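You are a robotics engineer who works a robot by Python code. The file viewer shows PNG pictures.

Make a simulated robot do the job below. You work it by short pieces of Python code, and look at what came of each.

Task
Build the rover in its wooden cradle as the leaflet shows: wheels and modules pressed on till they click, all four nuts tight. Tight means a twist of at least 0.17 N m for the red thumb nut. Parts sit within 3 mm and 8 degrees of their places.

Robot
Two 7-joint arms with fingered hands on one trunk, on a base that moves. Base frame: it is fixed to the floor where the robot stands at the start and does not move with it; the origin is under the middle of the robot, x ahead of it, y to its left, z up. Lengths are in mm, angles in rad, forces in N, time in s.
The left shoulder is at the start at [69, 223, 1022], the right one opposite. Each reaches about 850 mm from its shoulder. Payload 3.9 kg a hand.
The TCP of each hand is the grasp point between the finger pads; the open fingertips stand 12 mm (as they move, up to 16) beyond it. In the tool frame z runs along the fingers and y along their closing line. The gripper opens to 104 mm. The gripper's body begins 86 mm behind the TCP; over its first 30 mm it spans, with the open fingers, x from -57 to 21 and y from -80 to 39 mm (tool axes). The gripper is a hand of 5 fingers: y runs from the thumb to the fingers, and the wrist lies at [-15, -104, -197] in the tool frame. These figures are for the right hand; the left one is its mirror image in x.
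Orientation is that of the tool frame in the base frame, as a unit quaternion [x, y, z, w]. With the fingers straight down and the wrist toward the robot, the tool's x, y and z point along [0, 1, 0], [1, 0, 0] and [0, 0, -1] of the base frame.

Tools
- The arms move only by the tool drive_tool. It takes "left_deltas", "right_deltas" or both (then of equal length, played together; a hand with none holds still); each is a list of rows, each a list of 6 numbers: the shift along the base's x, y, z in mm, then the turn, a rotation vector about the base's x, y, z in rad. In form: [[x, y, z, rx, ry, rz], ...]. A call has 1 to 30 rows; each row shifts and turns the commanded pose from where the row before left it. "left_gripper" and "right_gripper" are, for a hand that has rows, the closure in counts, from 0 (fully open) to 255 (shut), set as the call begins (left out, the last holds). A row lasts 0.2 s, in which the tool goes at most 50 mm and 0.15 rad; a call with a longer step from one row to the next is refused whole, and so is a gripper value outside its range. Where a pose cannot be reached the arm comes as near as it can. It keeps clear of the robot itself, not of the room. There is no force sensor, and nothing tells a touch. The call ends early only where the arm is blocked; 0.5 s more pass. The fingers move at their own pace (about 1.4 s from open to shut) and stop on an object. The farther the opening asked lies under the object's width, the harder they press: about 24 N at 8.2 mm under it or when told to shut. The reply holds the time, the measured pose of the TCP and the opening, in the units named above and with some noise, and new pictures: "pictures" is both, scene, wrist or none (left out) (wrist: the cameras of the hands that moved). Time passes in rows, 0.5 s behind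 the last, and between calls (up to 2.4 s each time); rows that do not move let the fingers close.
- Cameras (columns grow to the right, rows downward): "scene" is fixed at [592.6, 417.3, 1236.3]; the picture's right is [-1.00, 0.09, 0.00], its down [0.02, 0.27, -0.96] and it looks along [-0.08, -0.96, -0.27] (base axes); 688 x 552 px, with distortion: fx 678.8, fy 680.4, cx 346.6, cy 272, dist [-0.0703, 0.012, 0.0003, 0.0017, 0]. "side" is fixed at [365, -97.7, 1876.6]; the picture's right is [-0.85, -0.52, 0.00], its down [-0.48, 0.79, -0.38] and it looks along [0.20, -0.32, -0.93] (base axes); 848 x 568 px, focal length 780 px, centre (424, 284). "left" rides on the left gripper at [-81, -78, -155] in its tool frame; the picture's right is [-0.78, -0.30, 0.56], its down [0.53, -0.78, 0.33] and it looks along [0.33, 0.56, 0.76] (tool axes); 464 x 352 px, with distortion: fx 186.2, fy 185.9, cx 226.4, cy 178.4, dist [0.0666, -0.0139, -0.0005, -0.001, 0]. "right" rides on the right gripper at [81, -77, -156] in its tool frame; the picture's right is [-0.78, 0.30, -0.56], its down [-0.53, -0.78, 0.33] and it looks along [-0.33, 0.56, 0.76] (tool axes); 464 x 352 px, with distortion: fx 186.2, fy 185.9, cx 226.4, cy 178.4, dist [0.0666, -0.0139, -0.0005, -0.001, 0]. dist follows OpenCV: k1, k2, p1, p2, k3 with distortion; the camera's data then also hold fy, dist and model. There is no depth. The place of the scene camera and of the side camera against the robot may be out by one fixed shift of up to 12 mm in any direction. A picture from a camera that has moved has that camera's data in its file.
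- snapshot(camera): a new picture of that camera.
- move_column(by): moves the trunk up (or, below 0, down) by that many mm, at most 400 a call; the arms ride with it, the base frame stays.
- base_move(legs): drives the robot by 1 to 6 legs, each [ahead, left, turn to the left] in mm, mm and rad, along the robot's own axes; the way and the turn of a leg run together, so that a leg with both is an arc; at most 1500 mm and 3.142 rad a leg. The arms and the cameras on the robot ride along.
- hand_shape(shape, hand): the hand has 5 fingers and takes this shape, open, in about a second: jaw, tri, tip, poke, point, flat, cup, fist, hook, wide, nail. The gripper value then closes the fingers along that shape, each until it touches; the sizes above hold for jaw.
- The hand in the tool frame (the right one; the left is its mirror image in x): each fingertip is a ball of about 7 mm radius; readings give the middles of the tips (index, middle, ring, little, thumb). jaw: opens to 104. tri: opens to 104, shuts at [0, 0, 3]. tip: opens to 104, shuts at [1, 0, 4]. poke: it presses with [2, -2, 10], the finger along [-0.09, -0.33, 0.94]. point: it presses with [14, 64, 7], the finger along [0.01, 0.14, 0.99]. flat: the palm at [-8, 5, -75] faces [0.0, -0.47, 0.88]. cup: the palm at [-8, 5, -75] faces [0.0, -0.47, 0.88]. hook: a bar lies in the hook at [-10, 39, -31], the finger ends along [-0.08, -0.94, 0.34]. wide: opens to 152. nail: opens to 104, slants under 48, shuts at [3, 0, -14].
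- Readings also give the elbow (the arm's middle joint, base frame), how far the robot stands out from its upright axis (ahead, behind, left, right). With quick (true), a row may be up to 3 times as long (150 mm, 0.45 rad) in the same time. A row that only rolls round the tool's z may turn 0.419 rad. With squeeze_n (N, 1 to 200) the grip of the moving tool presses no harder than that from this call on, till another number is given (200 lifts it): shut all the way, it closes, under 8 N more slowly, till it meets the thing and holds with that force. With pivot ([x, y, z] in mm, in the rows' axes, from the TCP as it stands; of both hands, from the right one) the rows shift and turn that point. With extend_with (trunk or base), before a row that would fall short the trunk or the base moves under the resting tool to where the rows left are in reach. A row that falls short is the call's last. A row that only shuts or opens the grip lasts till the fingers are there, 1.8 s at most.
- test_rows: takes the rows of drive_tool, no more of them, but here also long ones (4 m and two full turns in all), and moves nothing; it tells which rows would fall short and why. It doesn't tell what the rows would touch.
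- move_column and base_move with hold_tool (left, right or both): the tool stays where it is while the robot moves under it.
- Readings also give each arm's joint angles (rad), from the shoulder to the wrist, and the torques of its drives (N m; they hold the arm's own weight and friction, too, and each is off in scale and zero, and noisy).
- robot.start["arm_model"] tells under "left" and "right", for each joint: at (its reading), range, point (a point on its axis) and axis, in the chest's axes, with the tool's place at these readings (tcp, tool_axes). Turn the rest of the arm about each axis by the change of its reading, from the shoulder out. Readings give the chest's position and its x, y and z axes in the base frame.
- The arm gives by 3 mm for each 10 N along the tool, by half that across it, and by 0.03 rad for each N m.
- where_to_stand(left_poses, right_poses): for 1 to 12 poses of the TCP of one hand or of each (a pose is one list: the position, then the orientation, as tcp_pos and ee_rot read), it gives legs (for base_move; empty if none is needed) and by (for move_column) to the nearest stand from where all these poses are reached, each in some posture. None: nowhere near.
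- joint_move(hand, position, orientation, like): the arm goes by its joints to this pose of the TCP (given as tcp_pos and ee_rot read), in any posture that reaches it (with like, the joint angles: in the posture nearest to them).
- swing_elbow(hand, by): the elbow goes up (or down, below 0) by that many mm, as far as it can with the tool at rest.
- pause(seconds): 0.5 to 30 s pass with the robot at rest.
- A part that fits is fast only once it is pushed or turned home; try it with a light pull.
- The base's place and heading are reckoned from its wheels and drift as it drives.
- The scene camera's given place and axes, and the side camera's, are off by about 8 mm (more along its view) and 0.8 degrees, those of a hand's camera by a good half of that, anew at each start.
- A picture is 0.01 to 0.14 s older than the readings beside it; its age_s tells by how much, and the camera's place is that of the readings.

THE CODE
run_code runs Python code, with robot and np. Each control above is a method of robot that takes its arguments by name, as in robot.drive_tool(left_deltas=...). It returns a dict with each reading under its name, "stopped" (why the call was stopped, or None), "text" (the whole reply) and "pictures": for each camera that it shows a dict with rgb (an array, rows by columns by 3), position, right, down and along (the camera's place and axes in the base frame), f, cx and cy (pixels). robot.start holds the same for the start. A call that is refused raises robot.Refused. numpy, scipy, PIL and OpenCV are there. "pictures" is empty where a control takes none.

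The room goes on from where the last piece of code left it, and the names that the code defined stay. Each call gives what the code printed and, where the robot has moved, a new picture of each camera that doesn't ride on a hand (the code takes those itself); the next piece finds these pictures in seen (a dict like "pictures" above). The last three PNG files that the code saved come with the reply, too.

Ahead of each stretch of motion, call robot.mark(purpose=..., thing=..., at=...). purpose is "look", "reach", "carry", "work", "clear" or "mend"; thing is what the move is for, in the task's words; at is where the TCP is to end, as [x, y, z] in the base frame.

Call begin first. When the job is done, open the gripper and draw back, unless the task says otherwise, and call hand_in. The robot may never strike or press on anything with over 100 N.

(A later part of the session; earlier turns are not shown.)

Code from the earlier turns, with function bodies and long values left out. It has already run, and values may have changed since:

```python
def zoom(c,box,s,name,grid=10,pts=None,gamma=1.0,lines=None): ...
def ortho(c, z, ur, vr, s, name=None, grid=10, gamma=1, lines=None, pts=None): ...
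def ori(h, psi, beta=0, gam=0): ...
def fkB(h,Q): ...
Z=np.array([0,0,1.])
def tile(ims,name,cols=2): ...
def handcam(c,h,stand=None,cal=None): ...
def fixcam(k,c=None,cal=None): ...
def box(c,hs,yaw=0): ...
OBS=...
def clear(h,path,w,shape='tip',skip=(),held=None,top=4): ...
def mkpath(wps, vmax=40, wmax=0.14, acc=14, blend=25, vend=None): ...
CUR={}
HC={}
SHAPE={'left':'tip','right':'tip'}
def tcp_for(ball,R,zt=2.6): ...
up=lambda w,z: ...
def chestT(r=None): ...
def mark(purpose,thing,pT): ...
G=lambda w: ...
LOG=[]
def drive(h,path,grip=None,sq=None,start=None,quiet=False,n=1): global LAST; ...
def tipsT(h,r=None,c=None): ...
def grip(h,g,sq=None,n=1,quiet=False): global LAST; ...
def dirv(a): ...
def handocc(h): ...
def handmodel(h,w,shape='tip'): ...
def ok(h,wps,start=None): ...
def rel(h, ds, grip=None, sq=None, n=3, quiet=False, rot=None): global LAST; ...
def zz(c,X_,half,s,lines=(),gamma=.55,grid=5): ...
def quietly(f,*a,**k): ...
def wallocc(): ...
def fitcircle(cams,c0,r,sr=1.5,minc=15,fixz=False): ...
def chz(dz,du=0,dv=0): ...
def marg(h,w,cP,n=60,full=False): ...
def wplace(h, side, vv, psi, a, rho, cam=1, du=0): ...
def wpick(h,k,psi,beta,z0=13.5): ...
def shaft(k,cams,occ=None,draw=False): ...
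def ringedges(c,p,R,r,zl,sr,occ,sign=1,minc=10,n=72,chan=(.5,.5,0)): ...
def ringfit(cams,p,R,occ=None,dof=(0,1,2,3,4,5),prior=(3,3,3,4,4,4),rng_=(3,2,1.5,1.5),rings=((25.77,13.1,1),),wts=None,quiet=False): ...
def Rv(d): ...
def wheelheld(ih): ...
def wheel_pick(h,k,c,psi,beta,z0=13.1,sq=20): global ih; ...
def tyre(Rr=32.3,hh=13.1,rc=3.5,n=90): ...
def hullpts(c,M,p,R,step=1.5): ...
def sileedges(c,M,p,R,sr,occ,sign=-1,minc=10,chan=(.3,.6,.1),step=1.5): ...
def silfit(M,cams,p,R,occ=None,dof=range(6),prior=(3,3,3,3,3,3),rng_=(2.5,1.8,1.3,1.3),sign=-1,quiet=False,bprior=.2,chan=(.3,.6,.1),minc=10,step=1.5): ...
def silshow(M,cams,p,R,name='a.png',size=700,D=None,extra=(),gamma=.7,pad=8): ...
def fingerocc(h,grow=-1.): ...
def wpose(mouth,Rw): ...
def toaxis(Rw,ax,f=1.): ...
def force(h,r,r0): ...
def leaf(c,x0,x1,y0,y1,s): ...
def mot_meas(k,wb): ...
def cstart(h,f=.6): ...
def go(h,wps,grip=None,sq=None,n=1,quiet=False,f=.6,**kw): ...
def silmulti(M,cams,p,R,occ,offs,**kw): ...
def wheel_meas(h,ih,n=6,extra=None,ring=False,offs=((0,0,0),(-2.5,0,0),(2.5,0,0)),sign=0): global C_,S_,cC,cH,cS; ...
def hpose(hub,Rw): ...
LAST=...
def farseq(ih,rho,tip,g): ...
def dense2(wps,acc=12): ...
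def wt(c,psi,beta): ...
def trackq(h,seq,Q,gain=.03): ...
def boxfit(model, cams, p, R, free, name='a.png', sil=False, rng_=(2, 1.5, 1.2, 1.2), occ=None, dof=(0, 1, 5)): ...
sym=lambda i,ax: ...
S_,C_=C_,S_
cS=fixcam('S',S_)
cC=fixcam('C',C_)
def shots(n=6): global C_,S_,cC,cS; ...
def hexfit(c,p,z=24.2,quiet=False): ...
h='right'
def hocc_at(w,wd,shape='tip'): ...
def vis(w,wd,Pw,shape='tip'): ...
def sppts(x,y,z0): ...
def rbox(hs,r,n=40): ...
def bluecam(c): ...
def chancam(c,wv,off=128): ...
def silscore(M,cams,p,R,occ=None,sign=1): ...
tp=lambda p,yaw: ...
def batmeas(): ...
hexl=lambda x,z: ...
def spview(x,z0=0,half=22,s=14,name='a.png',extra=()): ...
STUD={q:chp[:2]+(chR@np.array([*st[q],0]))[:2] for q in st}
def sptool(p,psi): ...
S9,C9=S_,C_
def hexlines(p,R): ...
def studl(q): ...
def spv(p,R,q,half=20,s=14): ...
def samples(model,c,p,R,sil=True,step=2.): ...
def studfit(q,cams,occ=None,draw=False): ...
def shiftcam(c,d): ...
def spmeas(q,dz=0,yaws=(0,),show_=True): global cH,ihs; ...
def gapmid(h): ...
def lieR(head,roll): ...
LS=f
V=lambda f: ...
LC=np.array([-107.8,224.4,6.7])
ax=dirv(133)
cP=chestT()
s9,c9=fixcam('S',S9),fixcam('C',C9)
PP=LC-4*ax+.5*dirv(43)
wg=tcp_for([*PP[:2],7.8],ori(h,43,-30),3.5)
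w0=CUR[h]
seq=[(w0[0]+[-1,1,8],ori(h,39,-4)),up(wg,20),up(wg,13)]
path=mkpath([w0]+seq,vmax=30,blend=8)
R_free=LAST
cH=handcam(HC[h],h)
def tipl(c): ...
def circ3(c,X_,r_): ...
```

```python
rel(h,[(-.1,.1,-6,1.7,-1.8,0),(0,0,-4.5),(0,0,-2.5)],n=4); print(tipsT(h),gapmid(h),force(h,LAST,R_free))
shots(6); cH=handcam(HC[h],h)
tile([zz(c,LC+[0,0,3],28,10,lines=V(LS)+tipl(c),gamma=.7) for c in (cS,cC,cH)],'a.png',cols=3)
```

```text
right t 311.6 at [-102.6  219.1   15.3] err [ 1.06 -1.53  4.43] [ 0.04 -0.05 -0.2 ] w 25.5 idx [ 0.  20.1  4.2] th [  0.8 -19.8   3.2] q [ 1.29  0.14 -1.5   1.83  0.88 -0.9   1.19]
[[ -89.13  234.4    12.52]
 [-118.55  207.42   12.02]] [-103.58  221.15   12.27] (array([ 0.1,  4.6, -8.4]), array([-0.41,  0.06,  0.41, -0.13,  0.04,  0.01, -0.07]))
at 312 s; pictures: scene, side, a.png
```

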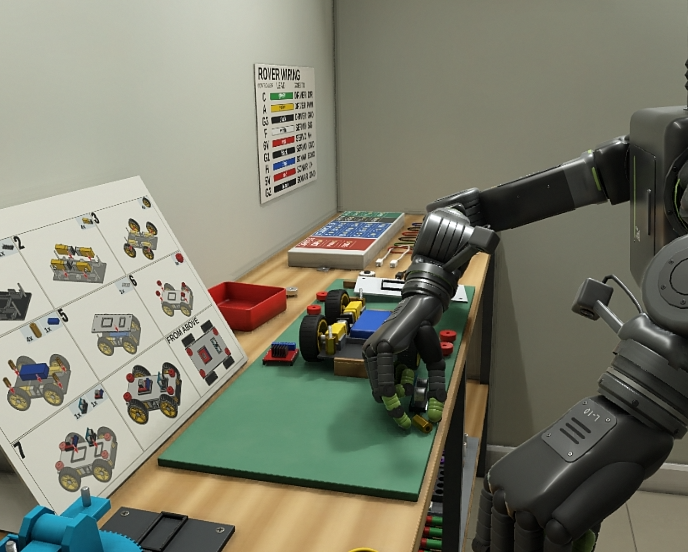

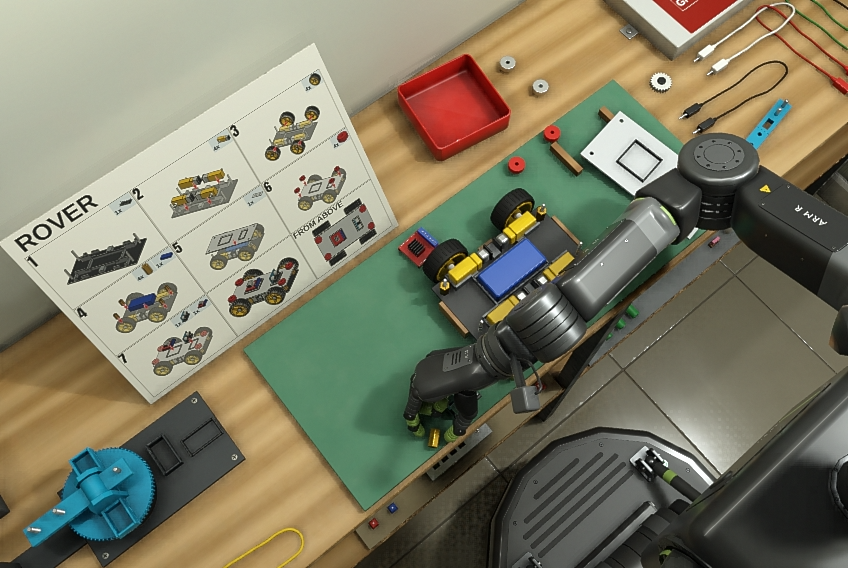

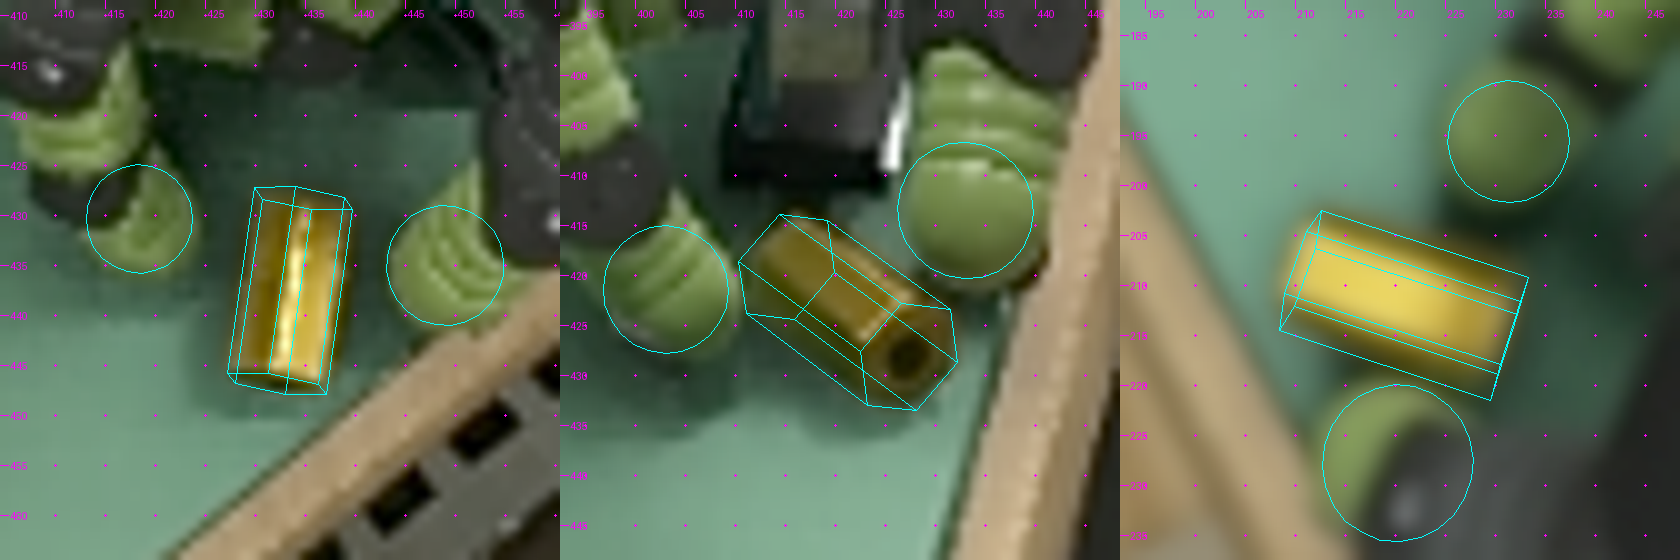

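```python
shots(10); cH=handcam(HC[h],h)
o=handocc(h); S_m,tg=handmodel(h,25.5); tg=tg[tg!='cam']
th=[x for x in o if np.linalg.norm(x[:3]-[-105,185,40])<32]
tile([zz(cC,np.array([-100,185,35]),40,10,gamma=.5,lines=[circ3(cC,x[:3],x[3]) for x in th]),zz(cC,np.array([-100,185,35]),40,10,gamma=.45),zz(cS,np.array([-100,185,35]),40,10,gamma=.5),zz(cH,np.array([-100,175,25]),80,5,gamma=.5)],'a.png')
print(LAST['right_fingertips'])
```

```text
[[0.0, 20.1, 4.2], [-7.9, -4.4, -46.8], [-24.6, -6.6, -55.2], [-36.1, -8.5, -61.4], [0.8, -19.8, 3.2]]
at 312 s; pictures: a.png
```

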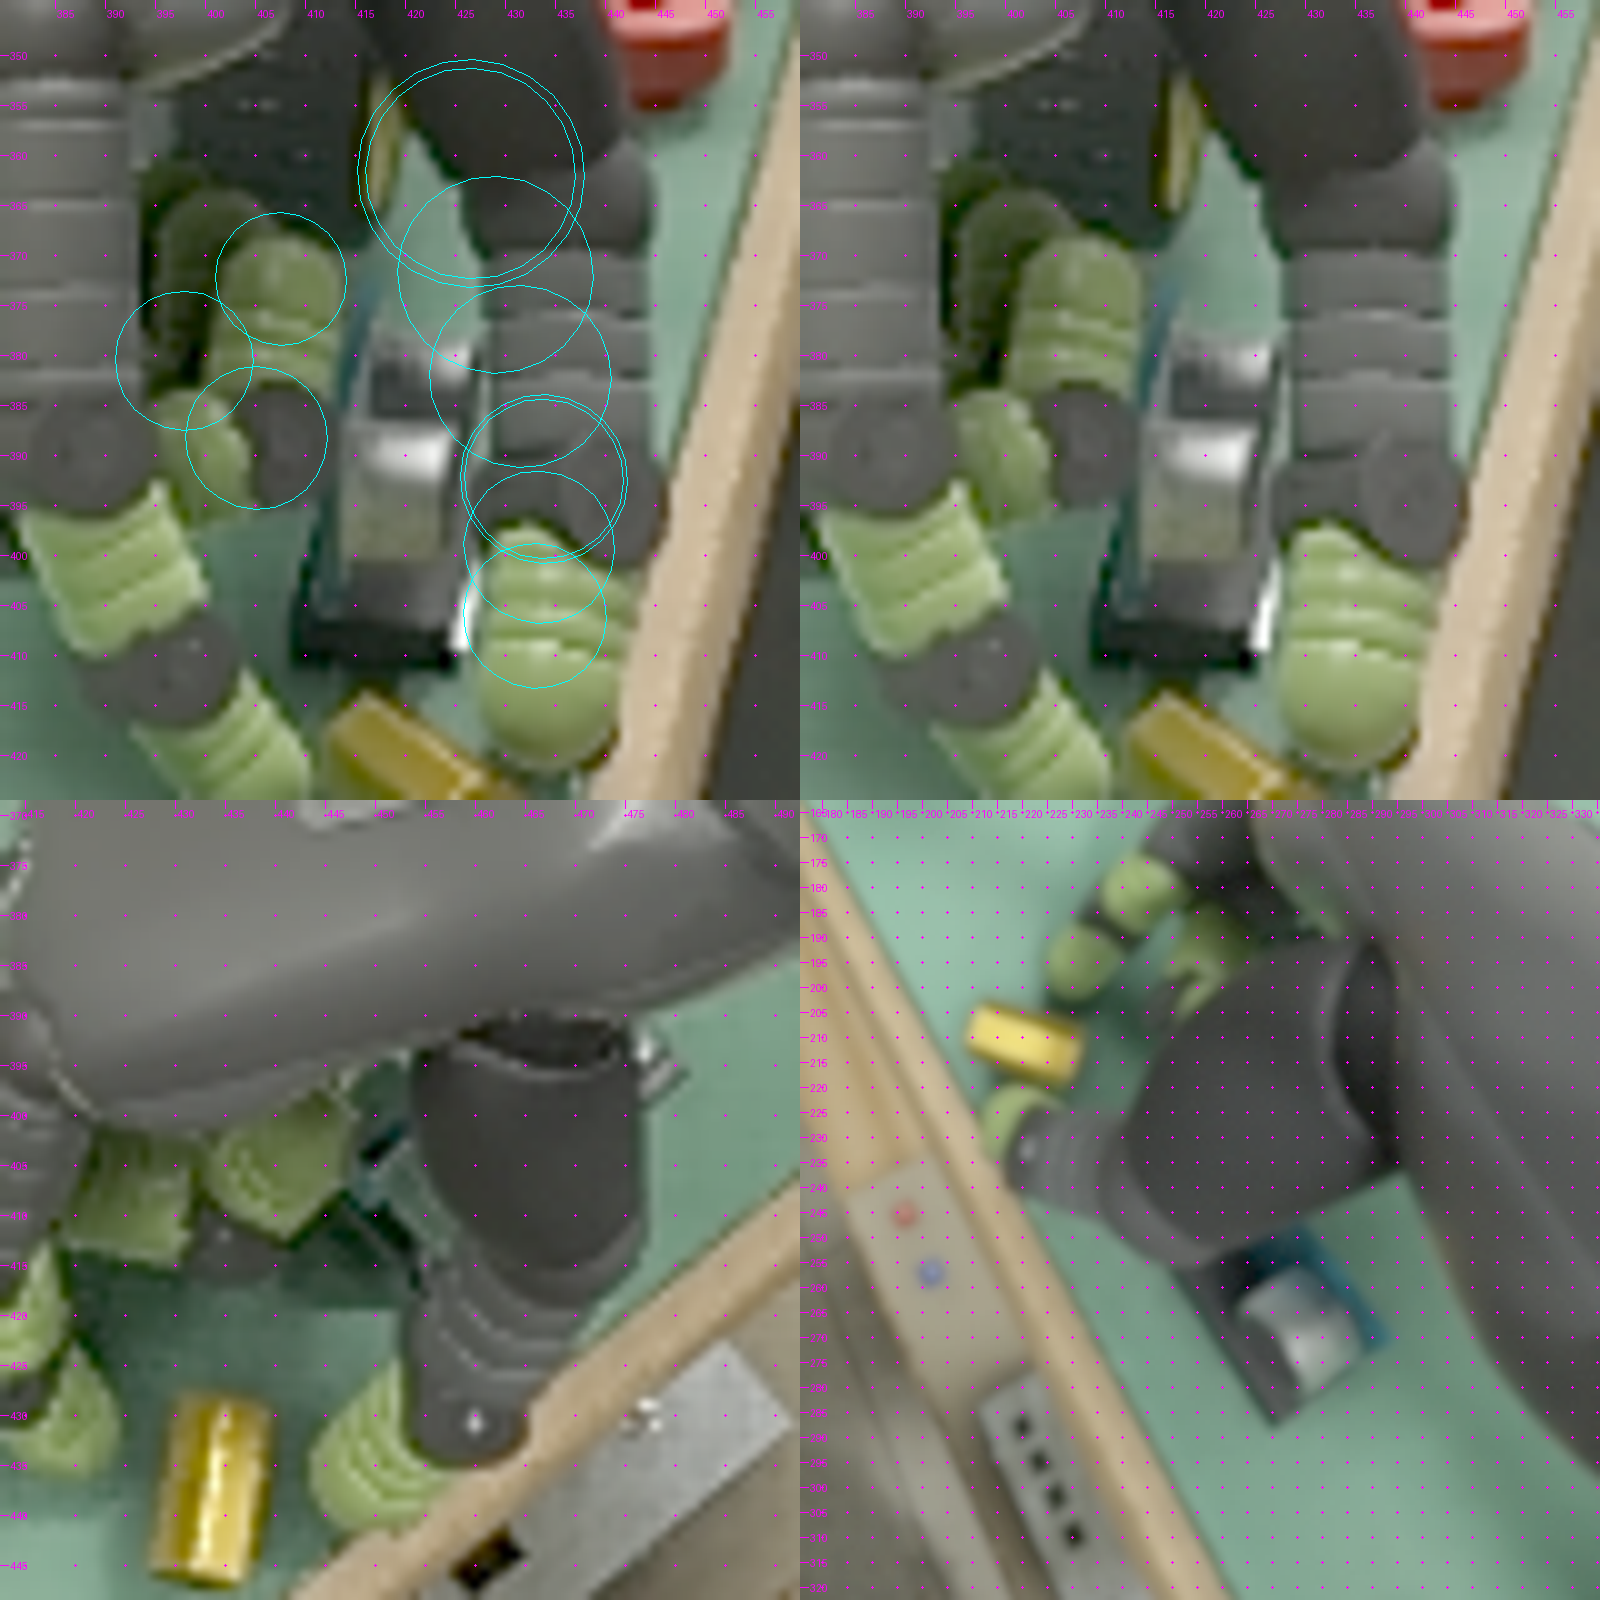

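```python
print(np.array(LAST['right_fingertips'])-np.array(R_free['right_fingertips']))
for l in LOG[-6:]: print(l[3]['right_fingertips'],np.round(l[3]['right_joint torques'],2))
r=LAST; q_=np.array(r[h+'_joint angles']); cp,cR=chestT(r); pp,RR,ps_,axs=fkB(h,q_[None]); dt=np.array(r[h+'_joint torques'])-np.array(R_free[h+'_joint torques']); print(dt.round(2))
wt=np.array([1,1,1,1,3,3,4.]); res_=[]
for x,t in zip(o,tg):
    Pc=cR.T@(x[:3]-cp); J=np.cross(axs[0],Pc-ps_[0])/1000; F=np.linalg.lstsq(J*wt[:,None],dt*wt,rcond=None)[0]; res_.append((round(float(np.linalg.norm((dt-J@F)*wt)),2),str(t),x.round(0).tolist(),(cR@F).round(1).tolist()))
res_.sort(); print(*res_[:8],sep='\n'); print(res_[-1])
print(clear(h,[CUR[h]],25,top=8))
zoom(C_,(330,270,480,440),7,'a.png',grid=0,gamma=.55); zoom(S_,(390,270,600,460),6,'b.png',grid=0,gamma=.6)
```

```text
[[0.  0.  0. ]
 [0.  0.  0. ]
 [0.  0.  0. ]
 [0.  0.  0. ]
 [0.8 0.3 0.3]]
[[1.0, 11.3, 5.3], [-9.5, -1.6, -58.2], [-25.9, -4.4, -65.8], [-37.1, -4.9, -71.6], [1.5, -12.2, 2.2]] [12.64 -0.1   6.47 -0.06  0.11  0.63 -0.08]
[[1.0, 11.3, 5.3], [-9.5, -1.6, -58.2], [-25.9, -4.4, -65.8], [-37.1, -4.9, -71.6], [0.8, -11.4, 3.1]] [12.25  0.85  6.38  0.23  0.13  0.61 -0.12]
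[[0.7, 18.8, 4.7], [-7.3, -3.8, -46.9], [-25.5, -7.1, -55.7], [-36.4, -8.0, -62.2], [-0.1, -19.1, 2.9]] [12.1   1.26  6.    0.69 -0.74  0.12 -0.02]
[[0.7, 18.8, 4.7], [-7.3, -3.8, -46.9], [-25.5, -7.1, -55.7], [-36.4, -8.0, -62.2], [-0.1, -19.1, 2.9]] [11.49  0.11  6.03  1.03 -0.72  0.18 -0.04]
[[0.0, 20.1, 4.2], [-7.9, -4.4, -46.8], [-24.6, -6.6, -55.2], [-36.1, -8.5, -61.4], [0.0, -20.1, 2.9]] [12.35 -0.61  6.49  2.98 -0.4   0.67 -0.11]
[[0.0, 20.1, 4.2], [-7.9, -4.4, -46.8], [-24.6, -6.6, -55.2], [-36.1, -8.5, -61.4], [0.8, -19.8, 3.2]] [ 9.39 -0.95  3.76  1.69 -0.26  0.14 -0.27]
[-2.96 -0.34 -2.73 -1.29  0.14 -0.53 -0.16]
(0.67, 'fin', [-106.0, 180.0, 63.0, 12.0], [-0.1, 4.1, -8.6])
(0.67, 'fin', [-106.0, 180.0, 63.0, 13.0], [-0.1, 4.1, -8.6])
(0.67, 'fin', [-104.0, 172.0, 77.0, 15.0], [0.0, 4.1, -8.7])
(0.68, 'fin', [-110.0, 184.0, 52.0, 11.0], [-0.2, 4.0, -8.6])
(0.68, 'fin', [-102.0, 163.0, 91.0, 17.0], [0.1, 4.1, -8.7])
(0.69, 'tip', [-89.0, 234.0, 13.0, 7.0], [0.5, 5.1, -8.3])
(0.7, 'fin', [-114.0, 188.0, 42.0, 10.0], [-0.3, 3.9, -8.6])
(0.71, 'curl', [-86.0, 204.0, 38.0, 8.0], [0.6, 4.7, -8.5])
(1.88, 'wrist', [-108.0, 62.0, 174.0, 52.0], [0.7, 4.6, -9.6])
[(3.7, 'son', 'fin', 0), (4.6, 'mat', 'tip', 0), (5.1, 'sp3', 'tip', 0), (11.1, 'sonb', 'curl', 0), (12.6, 'table', 'tip', 0), (34.6, 'Wnl', 'palm', 0), (39.5, 'studB', 'palm', 0), (52.0, 'chassis', 'palm', 0)]
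at 312 s; pictures: a.png, b.png
```

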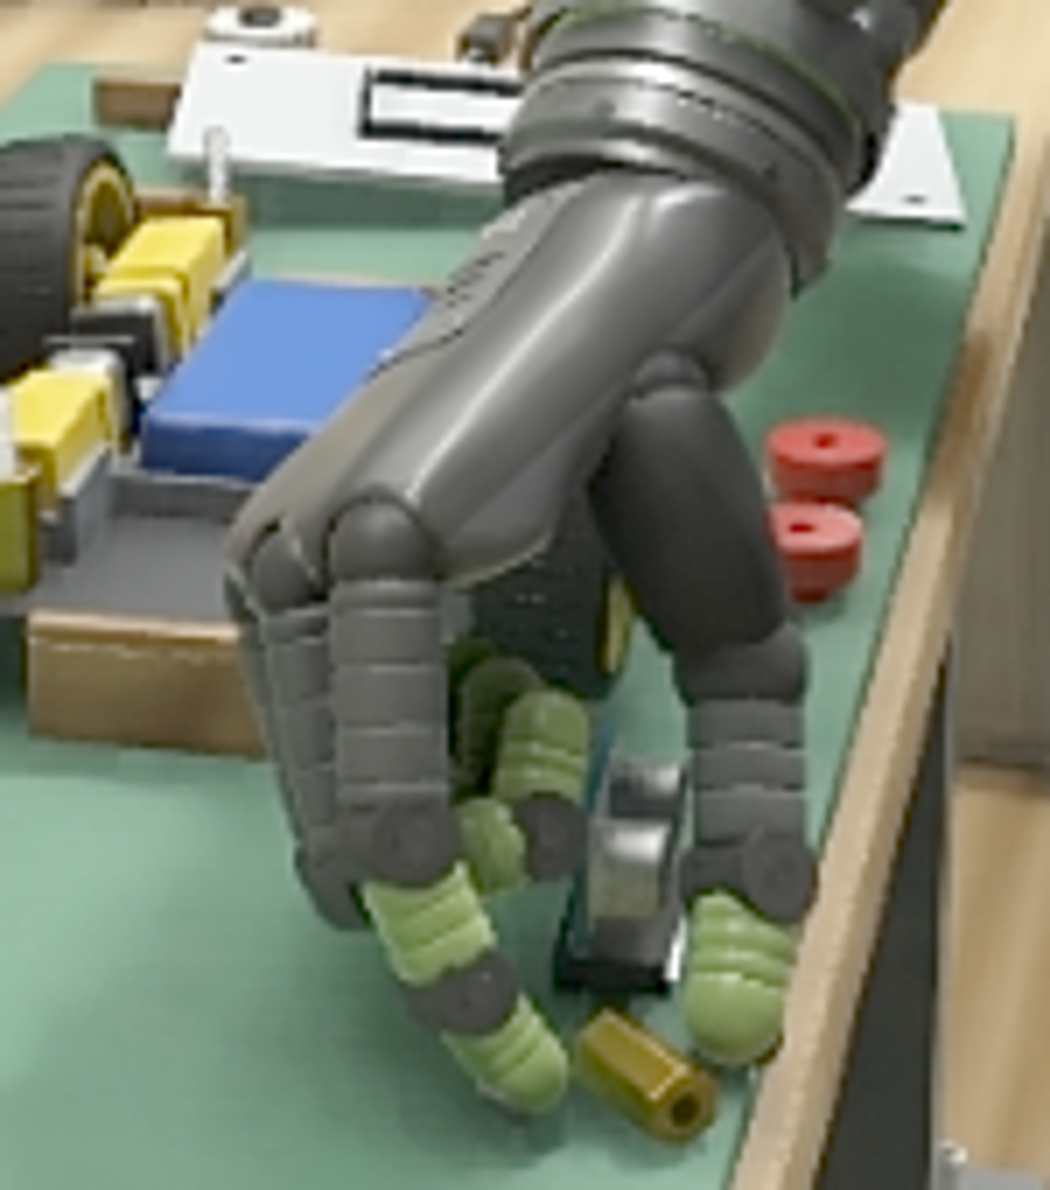

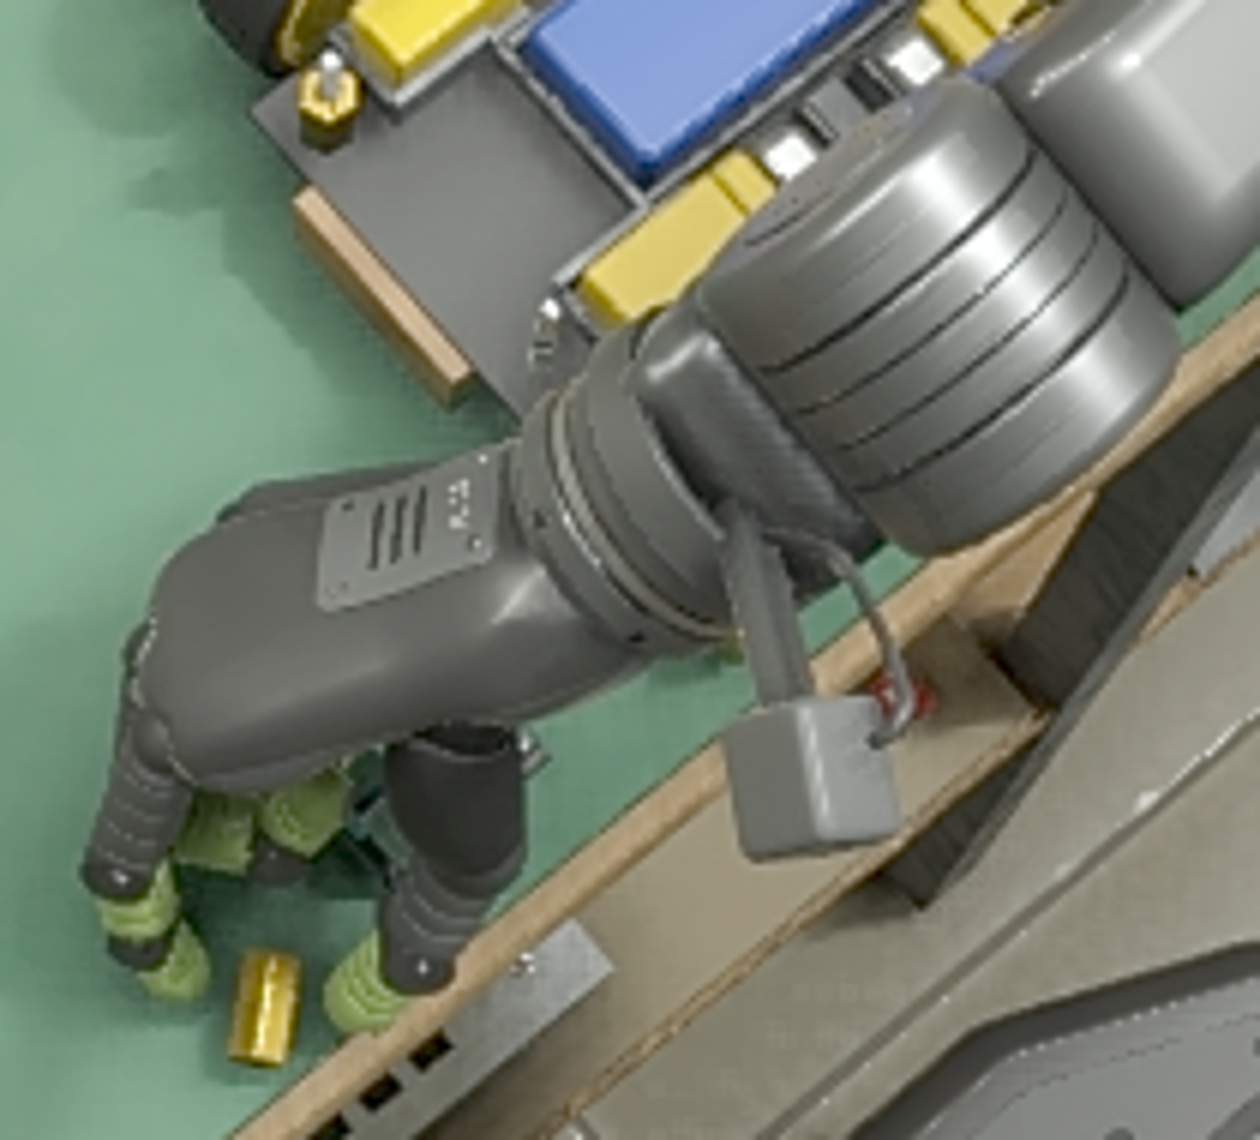

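```python
rel(h,[(0,0,3.2)],n=2); print(tipsT(h),gapmid(h),force(h,LAST,R_free))
grip(h,255,sq=5,n=6); print(tipsT(h),force(h,LAST,R_free))
shots(8); cH=handcam(HC[h],h)
tile([zz(c,LC+[0,0,3],24,11.5,lines=L,gamma=.7) for L in (1,0) for c in (cS,cC,cH) for L in [V(LS)+tipl(c) if L else []]],'a.png',cols=3)
```

```text
right t 312.3 at [-103.4  220.2   14.1] err [ 0.24 -0.42  0.09] [-0.26  0.06 -0.24] w 25.8 idx [ 0.  20.1  4.2] th [ -0.8 -21.2   3.2] q [ 1.29  0.14 -1.49  1.83  0.89 -0.9   1.19]
[[ -89.94  235.49   11.27]
 [-119.44  206.58   10.12]] [-104.44  221.28   10.7 ] (array([ 0.2,  1.4, -2.8]), array([-0.19, -0.37,  0.32,  0.21, -0.1 , -0.16,  0.04]))
right t 313.7 at [-103.4  220.4   14. ] err [ 0.25 -0.26 -0.05] [-0.25  0.02 -0.28] w 4.5 idx [1.5 7.7 4. ] th [  0.9 -12.8   2.6] q [ 1.29  0.14 -1.49  1.83  0.88 -0.9   1.2 ]
[[ -99.86  228.09   11.57]
 [-114.11  213.27   11.66]] (array([-0.1,  0.7, -2.5]), array([-0.05, -0.14,  0.07,  0.16, -0.06, -0.05, -0.01]))
at 314 s; pictures: scene, side, a.png
```

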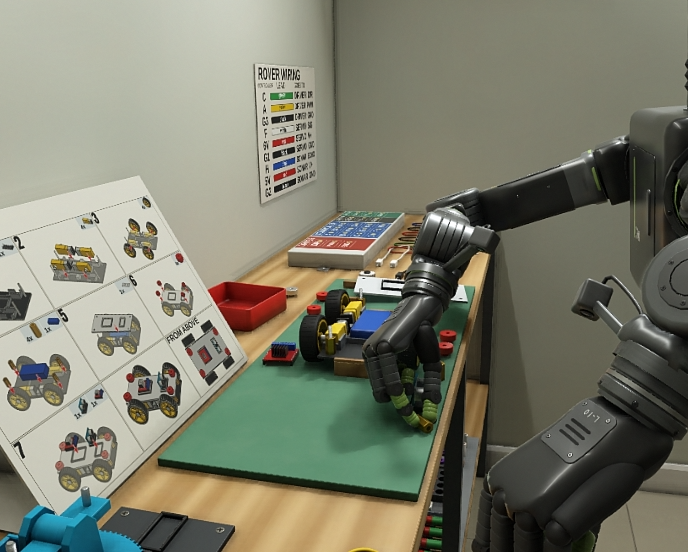

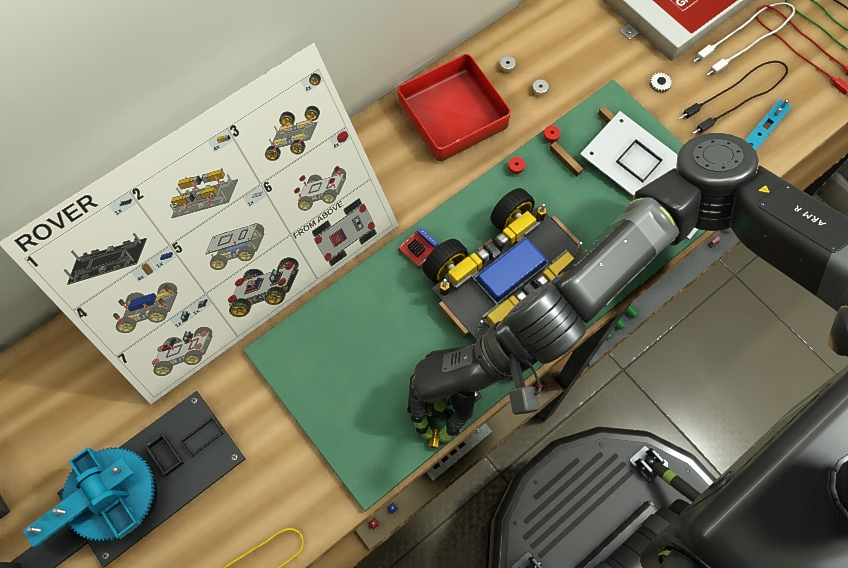

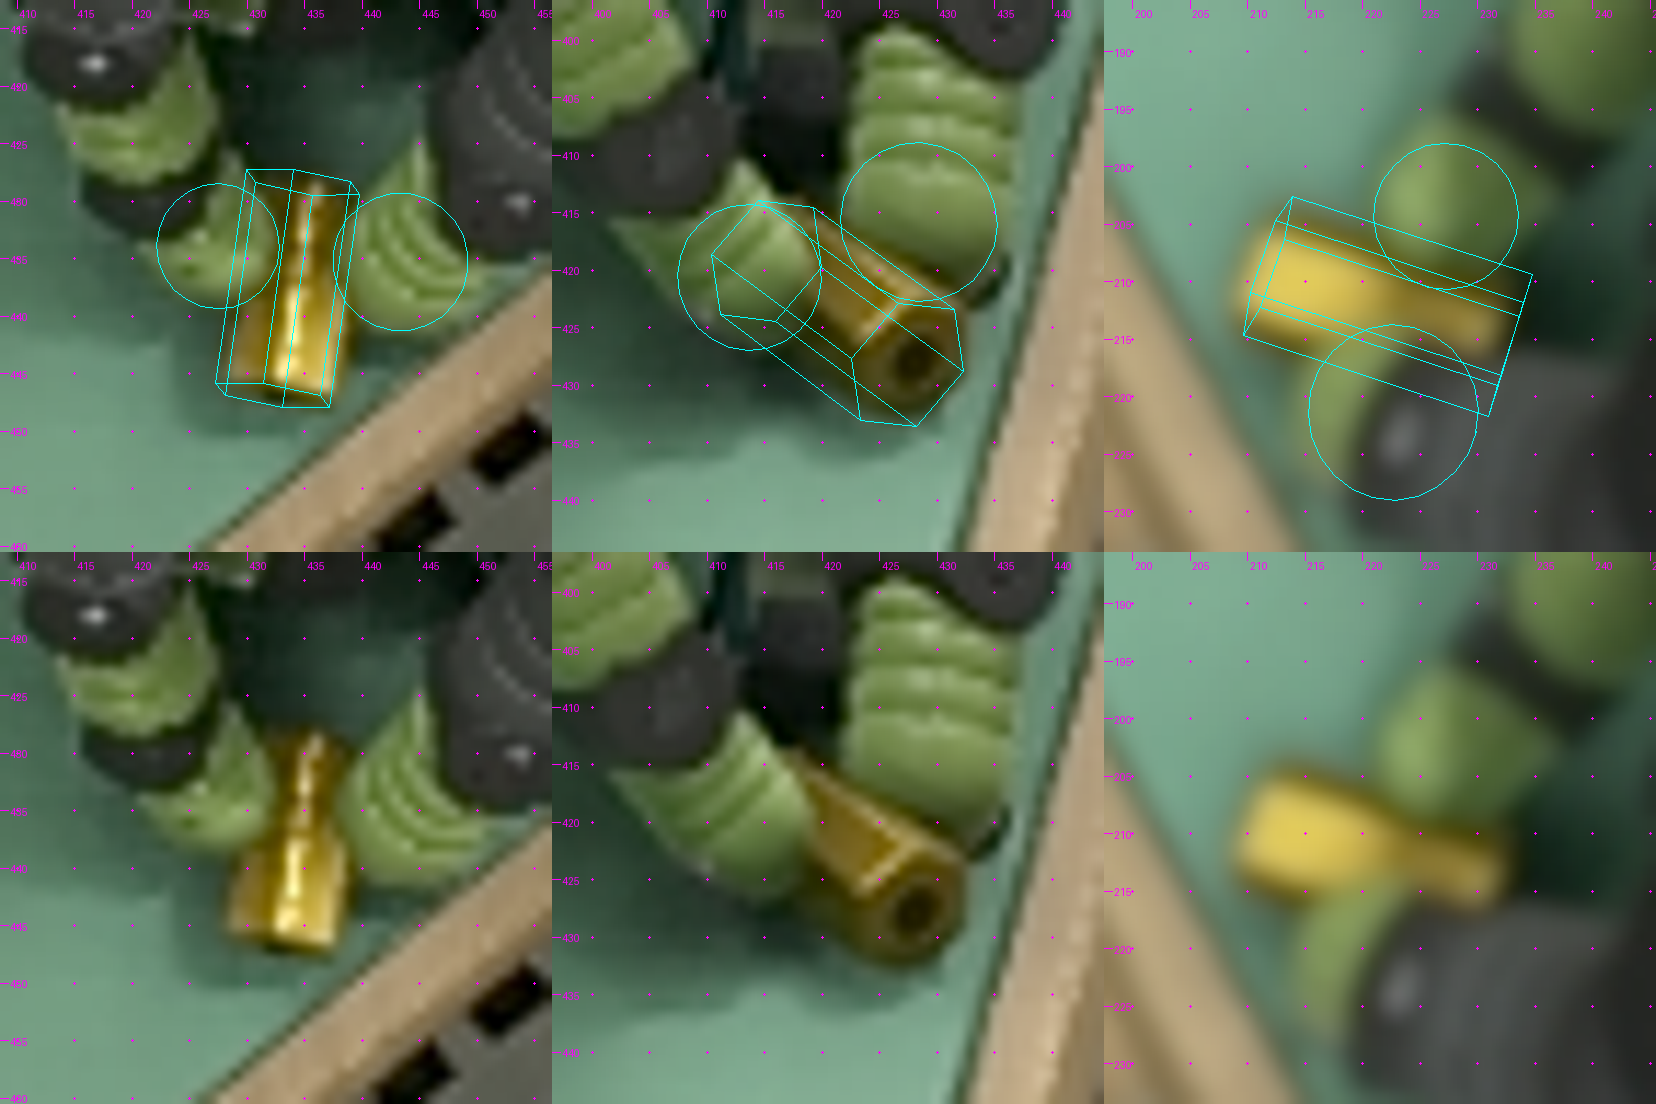

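```python
rel(h,[(0,0,0),(-.5,-.5,0),(0,0,-2),(0,0,-1.6)],grip=G(19),n=4); print(tipsT(h),gapmid(h),force(h,LAST,R_free))
shots(8); cH=handcam(HC[h],h)
tile([zz(c,LC+[0,0,3],24,11.5,lines=L,gamma=.7) for L in (1,0) for c in (cS,cC,cH) for L in [V(LS)+tipl(c) if L else []]],'a.png',cols=3)
```

```text
right t 315.7 at [-103.2  219.4   13.9] err [ 0.92 -0.78  3.46] [ 0.    0.08 -0.19] w 22.2 idx [ 0.4 16.1  4. ] th [  0.9 -19.2   1.9] q [ 1.29  0.14 -1.49  1.83  0.88 -0.9   1.19]
[[ -92.89  232.11   11.31]
 [-118.41  207.63   11.89]] [-105.39  220.11   11.6 ] (array([-0.1,  3.2, -8.2]), array([-0.29, -0.37,  0.48,  0.05, -0.05, -0.12, -0.07]))
at 316 s; pictures: scene, side, a.png
```

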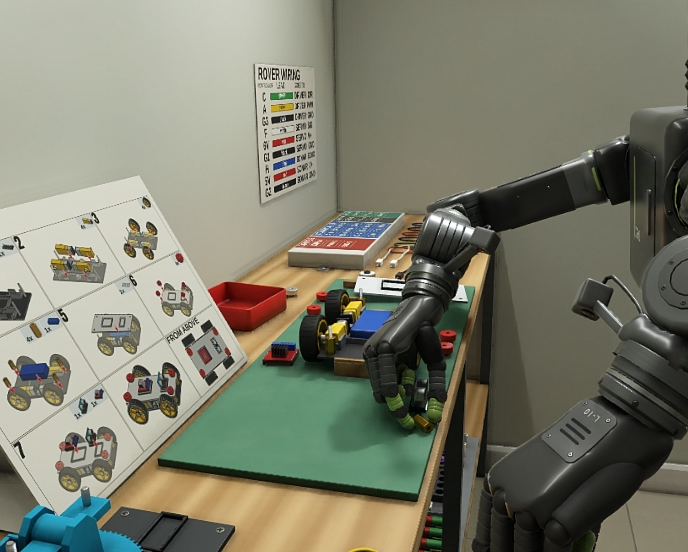

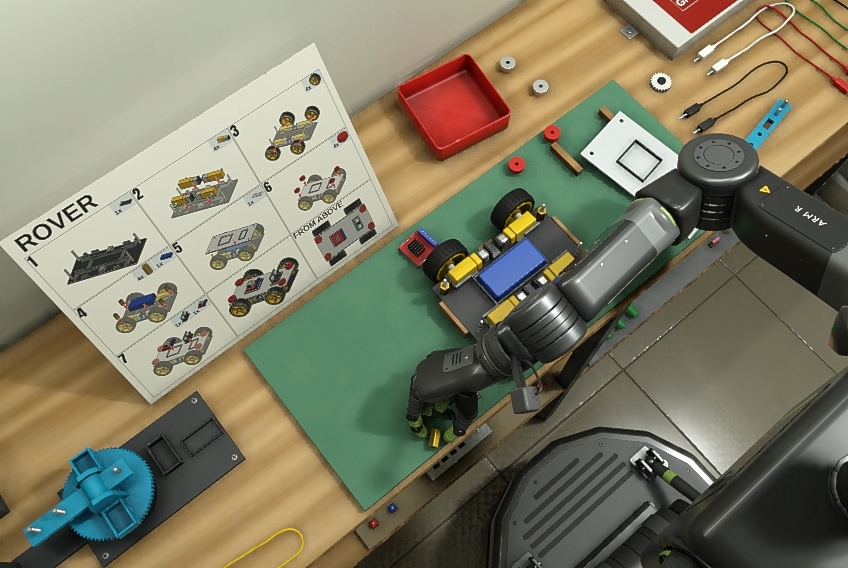

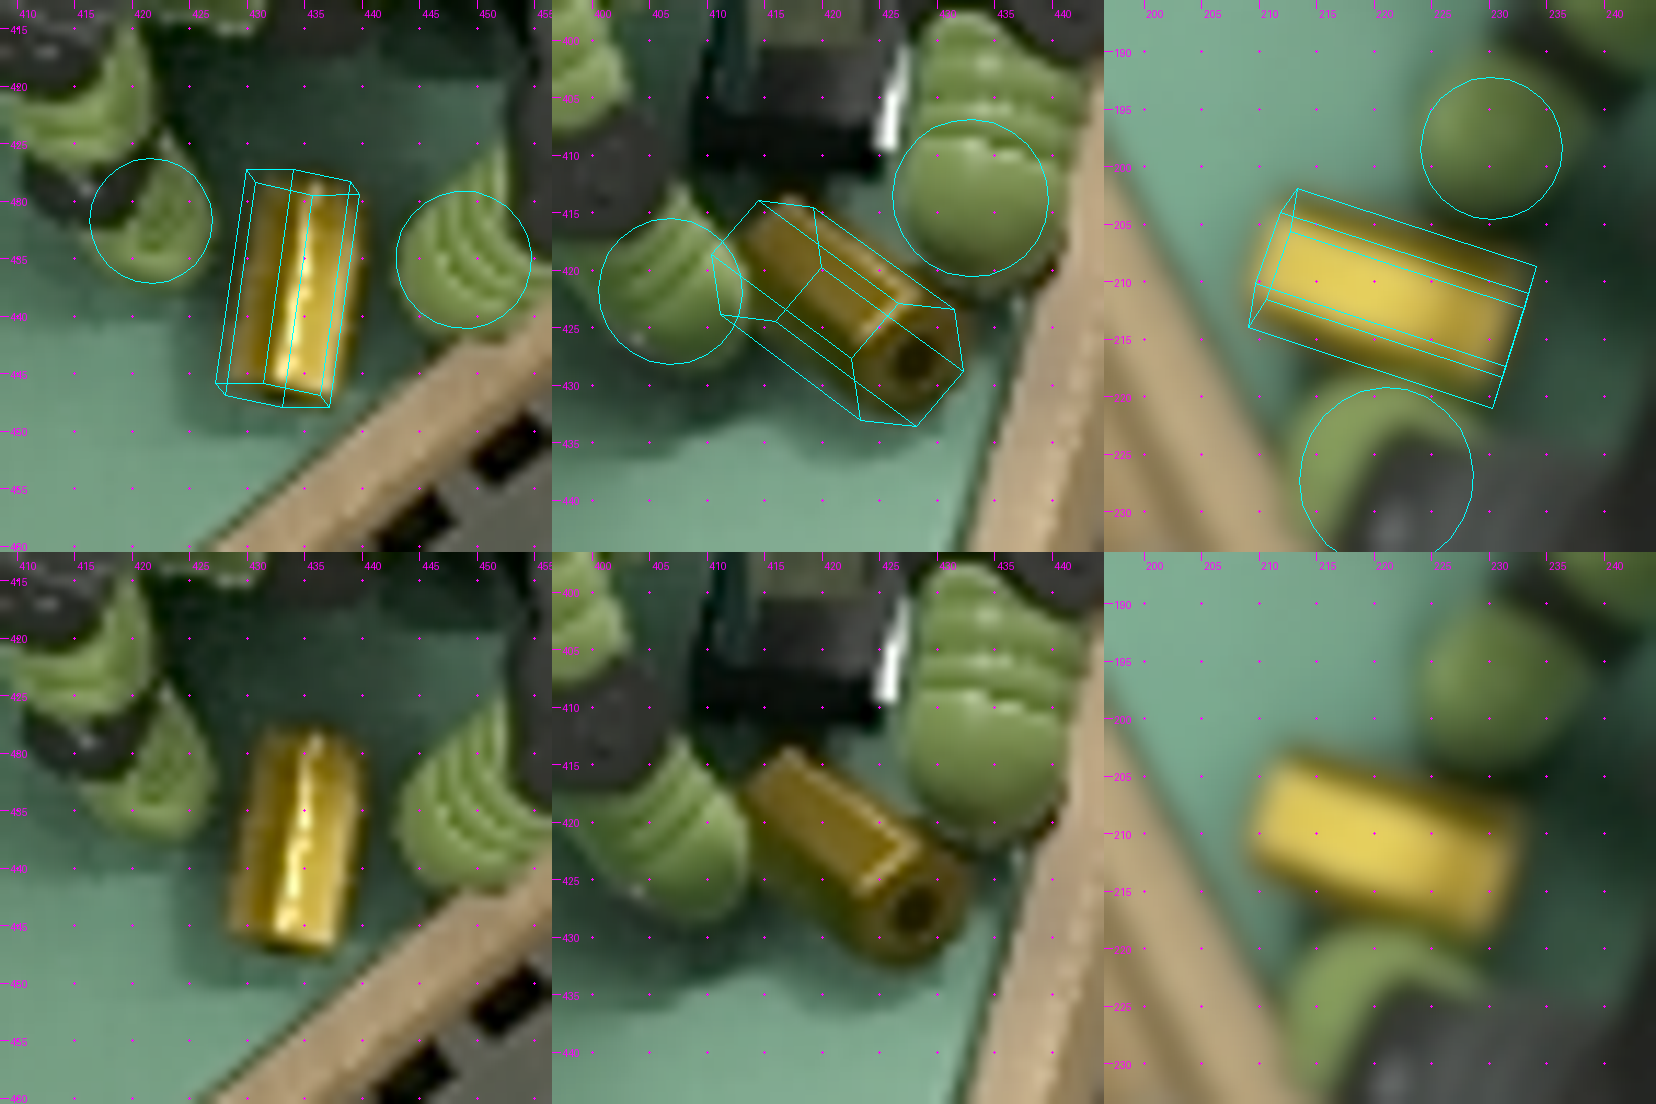

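```python
w0=CUR[h]
path=mkpath([w0,(w0[0]+[0,1,16],w0[1])],vmax=20)
drive(h,path,start=cstart(h,1.))
r=robot.hand_shape(shape='nail',hand='right'); LAST=r; SHAPE[h]='nail'; print(r['right_fingertips'],r['right_width'])
grip(h,G(23),n=8); R_free=LAST; print(LAST['right_fingertips'],tipsT(h))
shots(8); cH=handcam(HC[h],h)
tile([zz(c,LC+[5,-8,25],55,7,lines=V(LS)+tipl(c),gamma=.6,grid=10) for c in (cS,cC,cH)],'a.png',cols=2)
```

```text
right t 316.5 at [-103.9  218.6   29.9] err [-0.72 -1.77  0.03] [-0.21 -0.05 -0.03] w 17.4 idx [ 0.4 16.1  4. ] th [  0.2 -18.4   3.2] q [ 1.31  0.14 -1.47  1.85  0.91 -0.93  1.2 ]
[[0.6, 54.1, 4.4], [-8.1, -3.4, -47.3], [-25.0, -6.8, -55.9], [-37.5, -9.1, -61.8], [0.0, -58.2, 2.2]] 94.0
right t 319.9 at [-103.7  218.8   29.9] err [-0.56 -1.54  0.05] [-0.19 -0.06 -0.02] w 22.1 idx [  3.4  18.6 -13.7] th [  1.9 -19.7 -15.2] q [ 1.31  0.14 -1.47  1.85  0.91 -0.93  1.2 ]
[[3.4, 18.6, -13.7], [-8.4, -3.3, -47.9], [-25.0, -6.8, -55.9], [-36.1, -7.9, -61.7], [1.9, -19.7, -15.2]] [[ -87.88  228.22   44.26]
 [-114.59  200.71   43.26]]
at 320 s; pictures: scene, side, a.png
```

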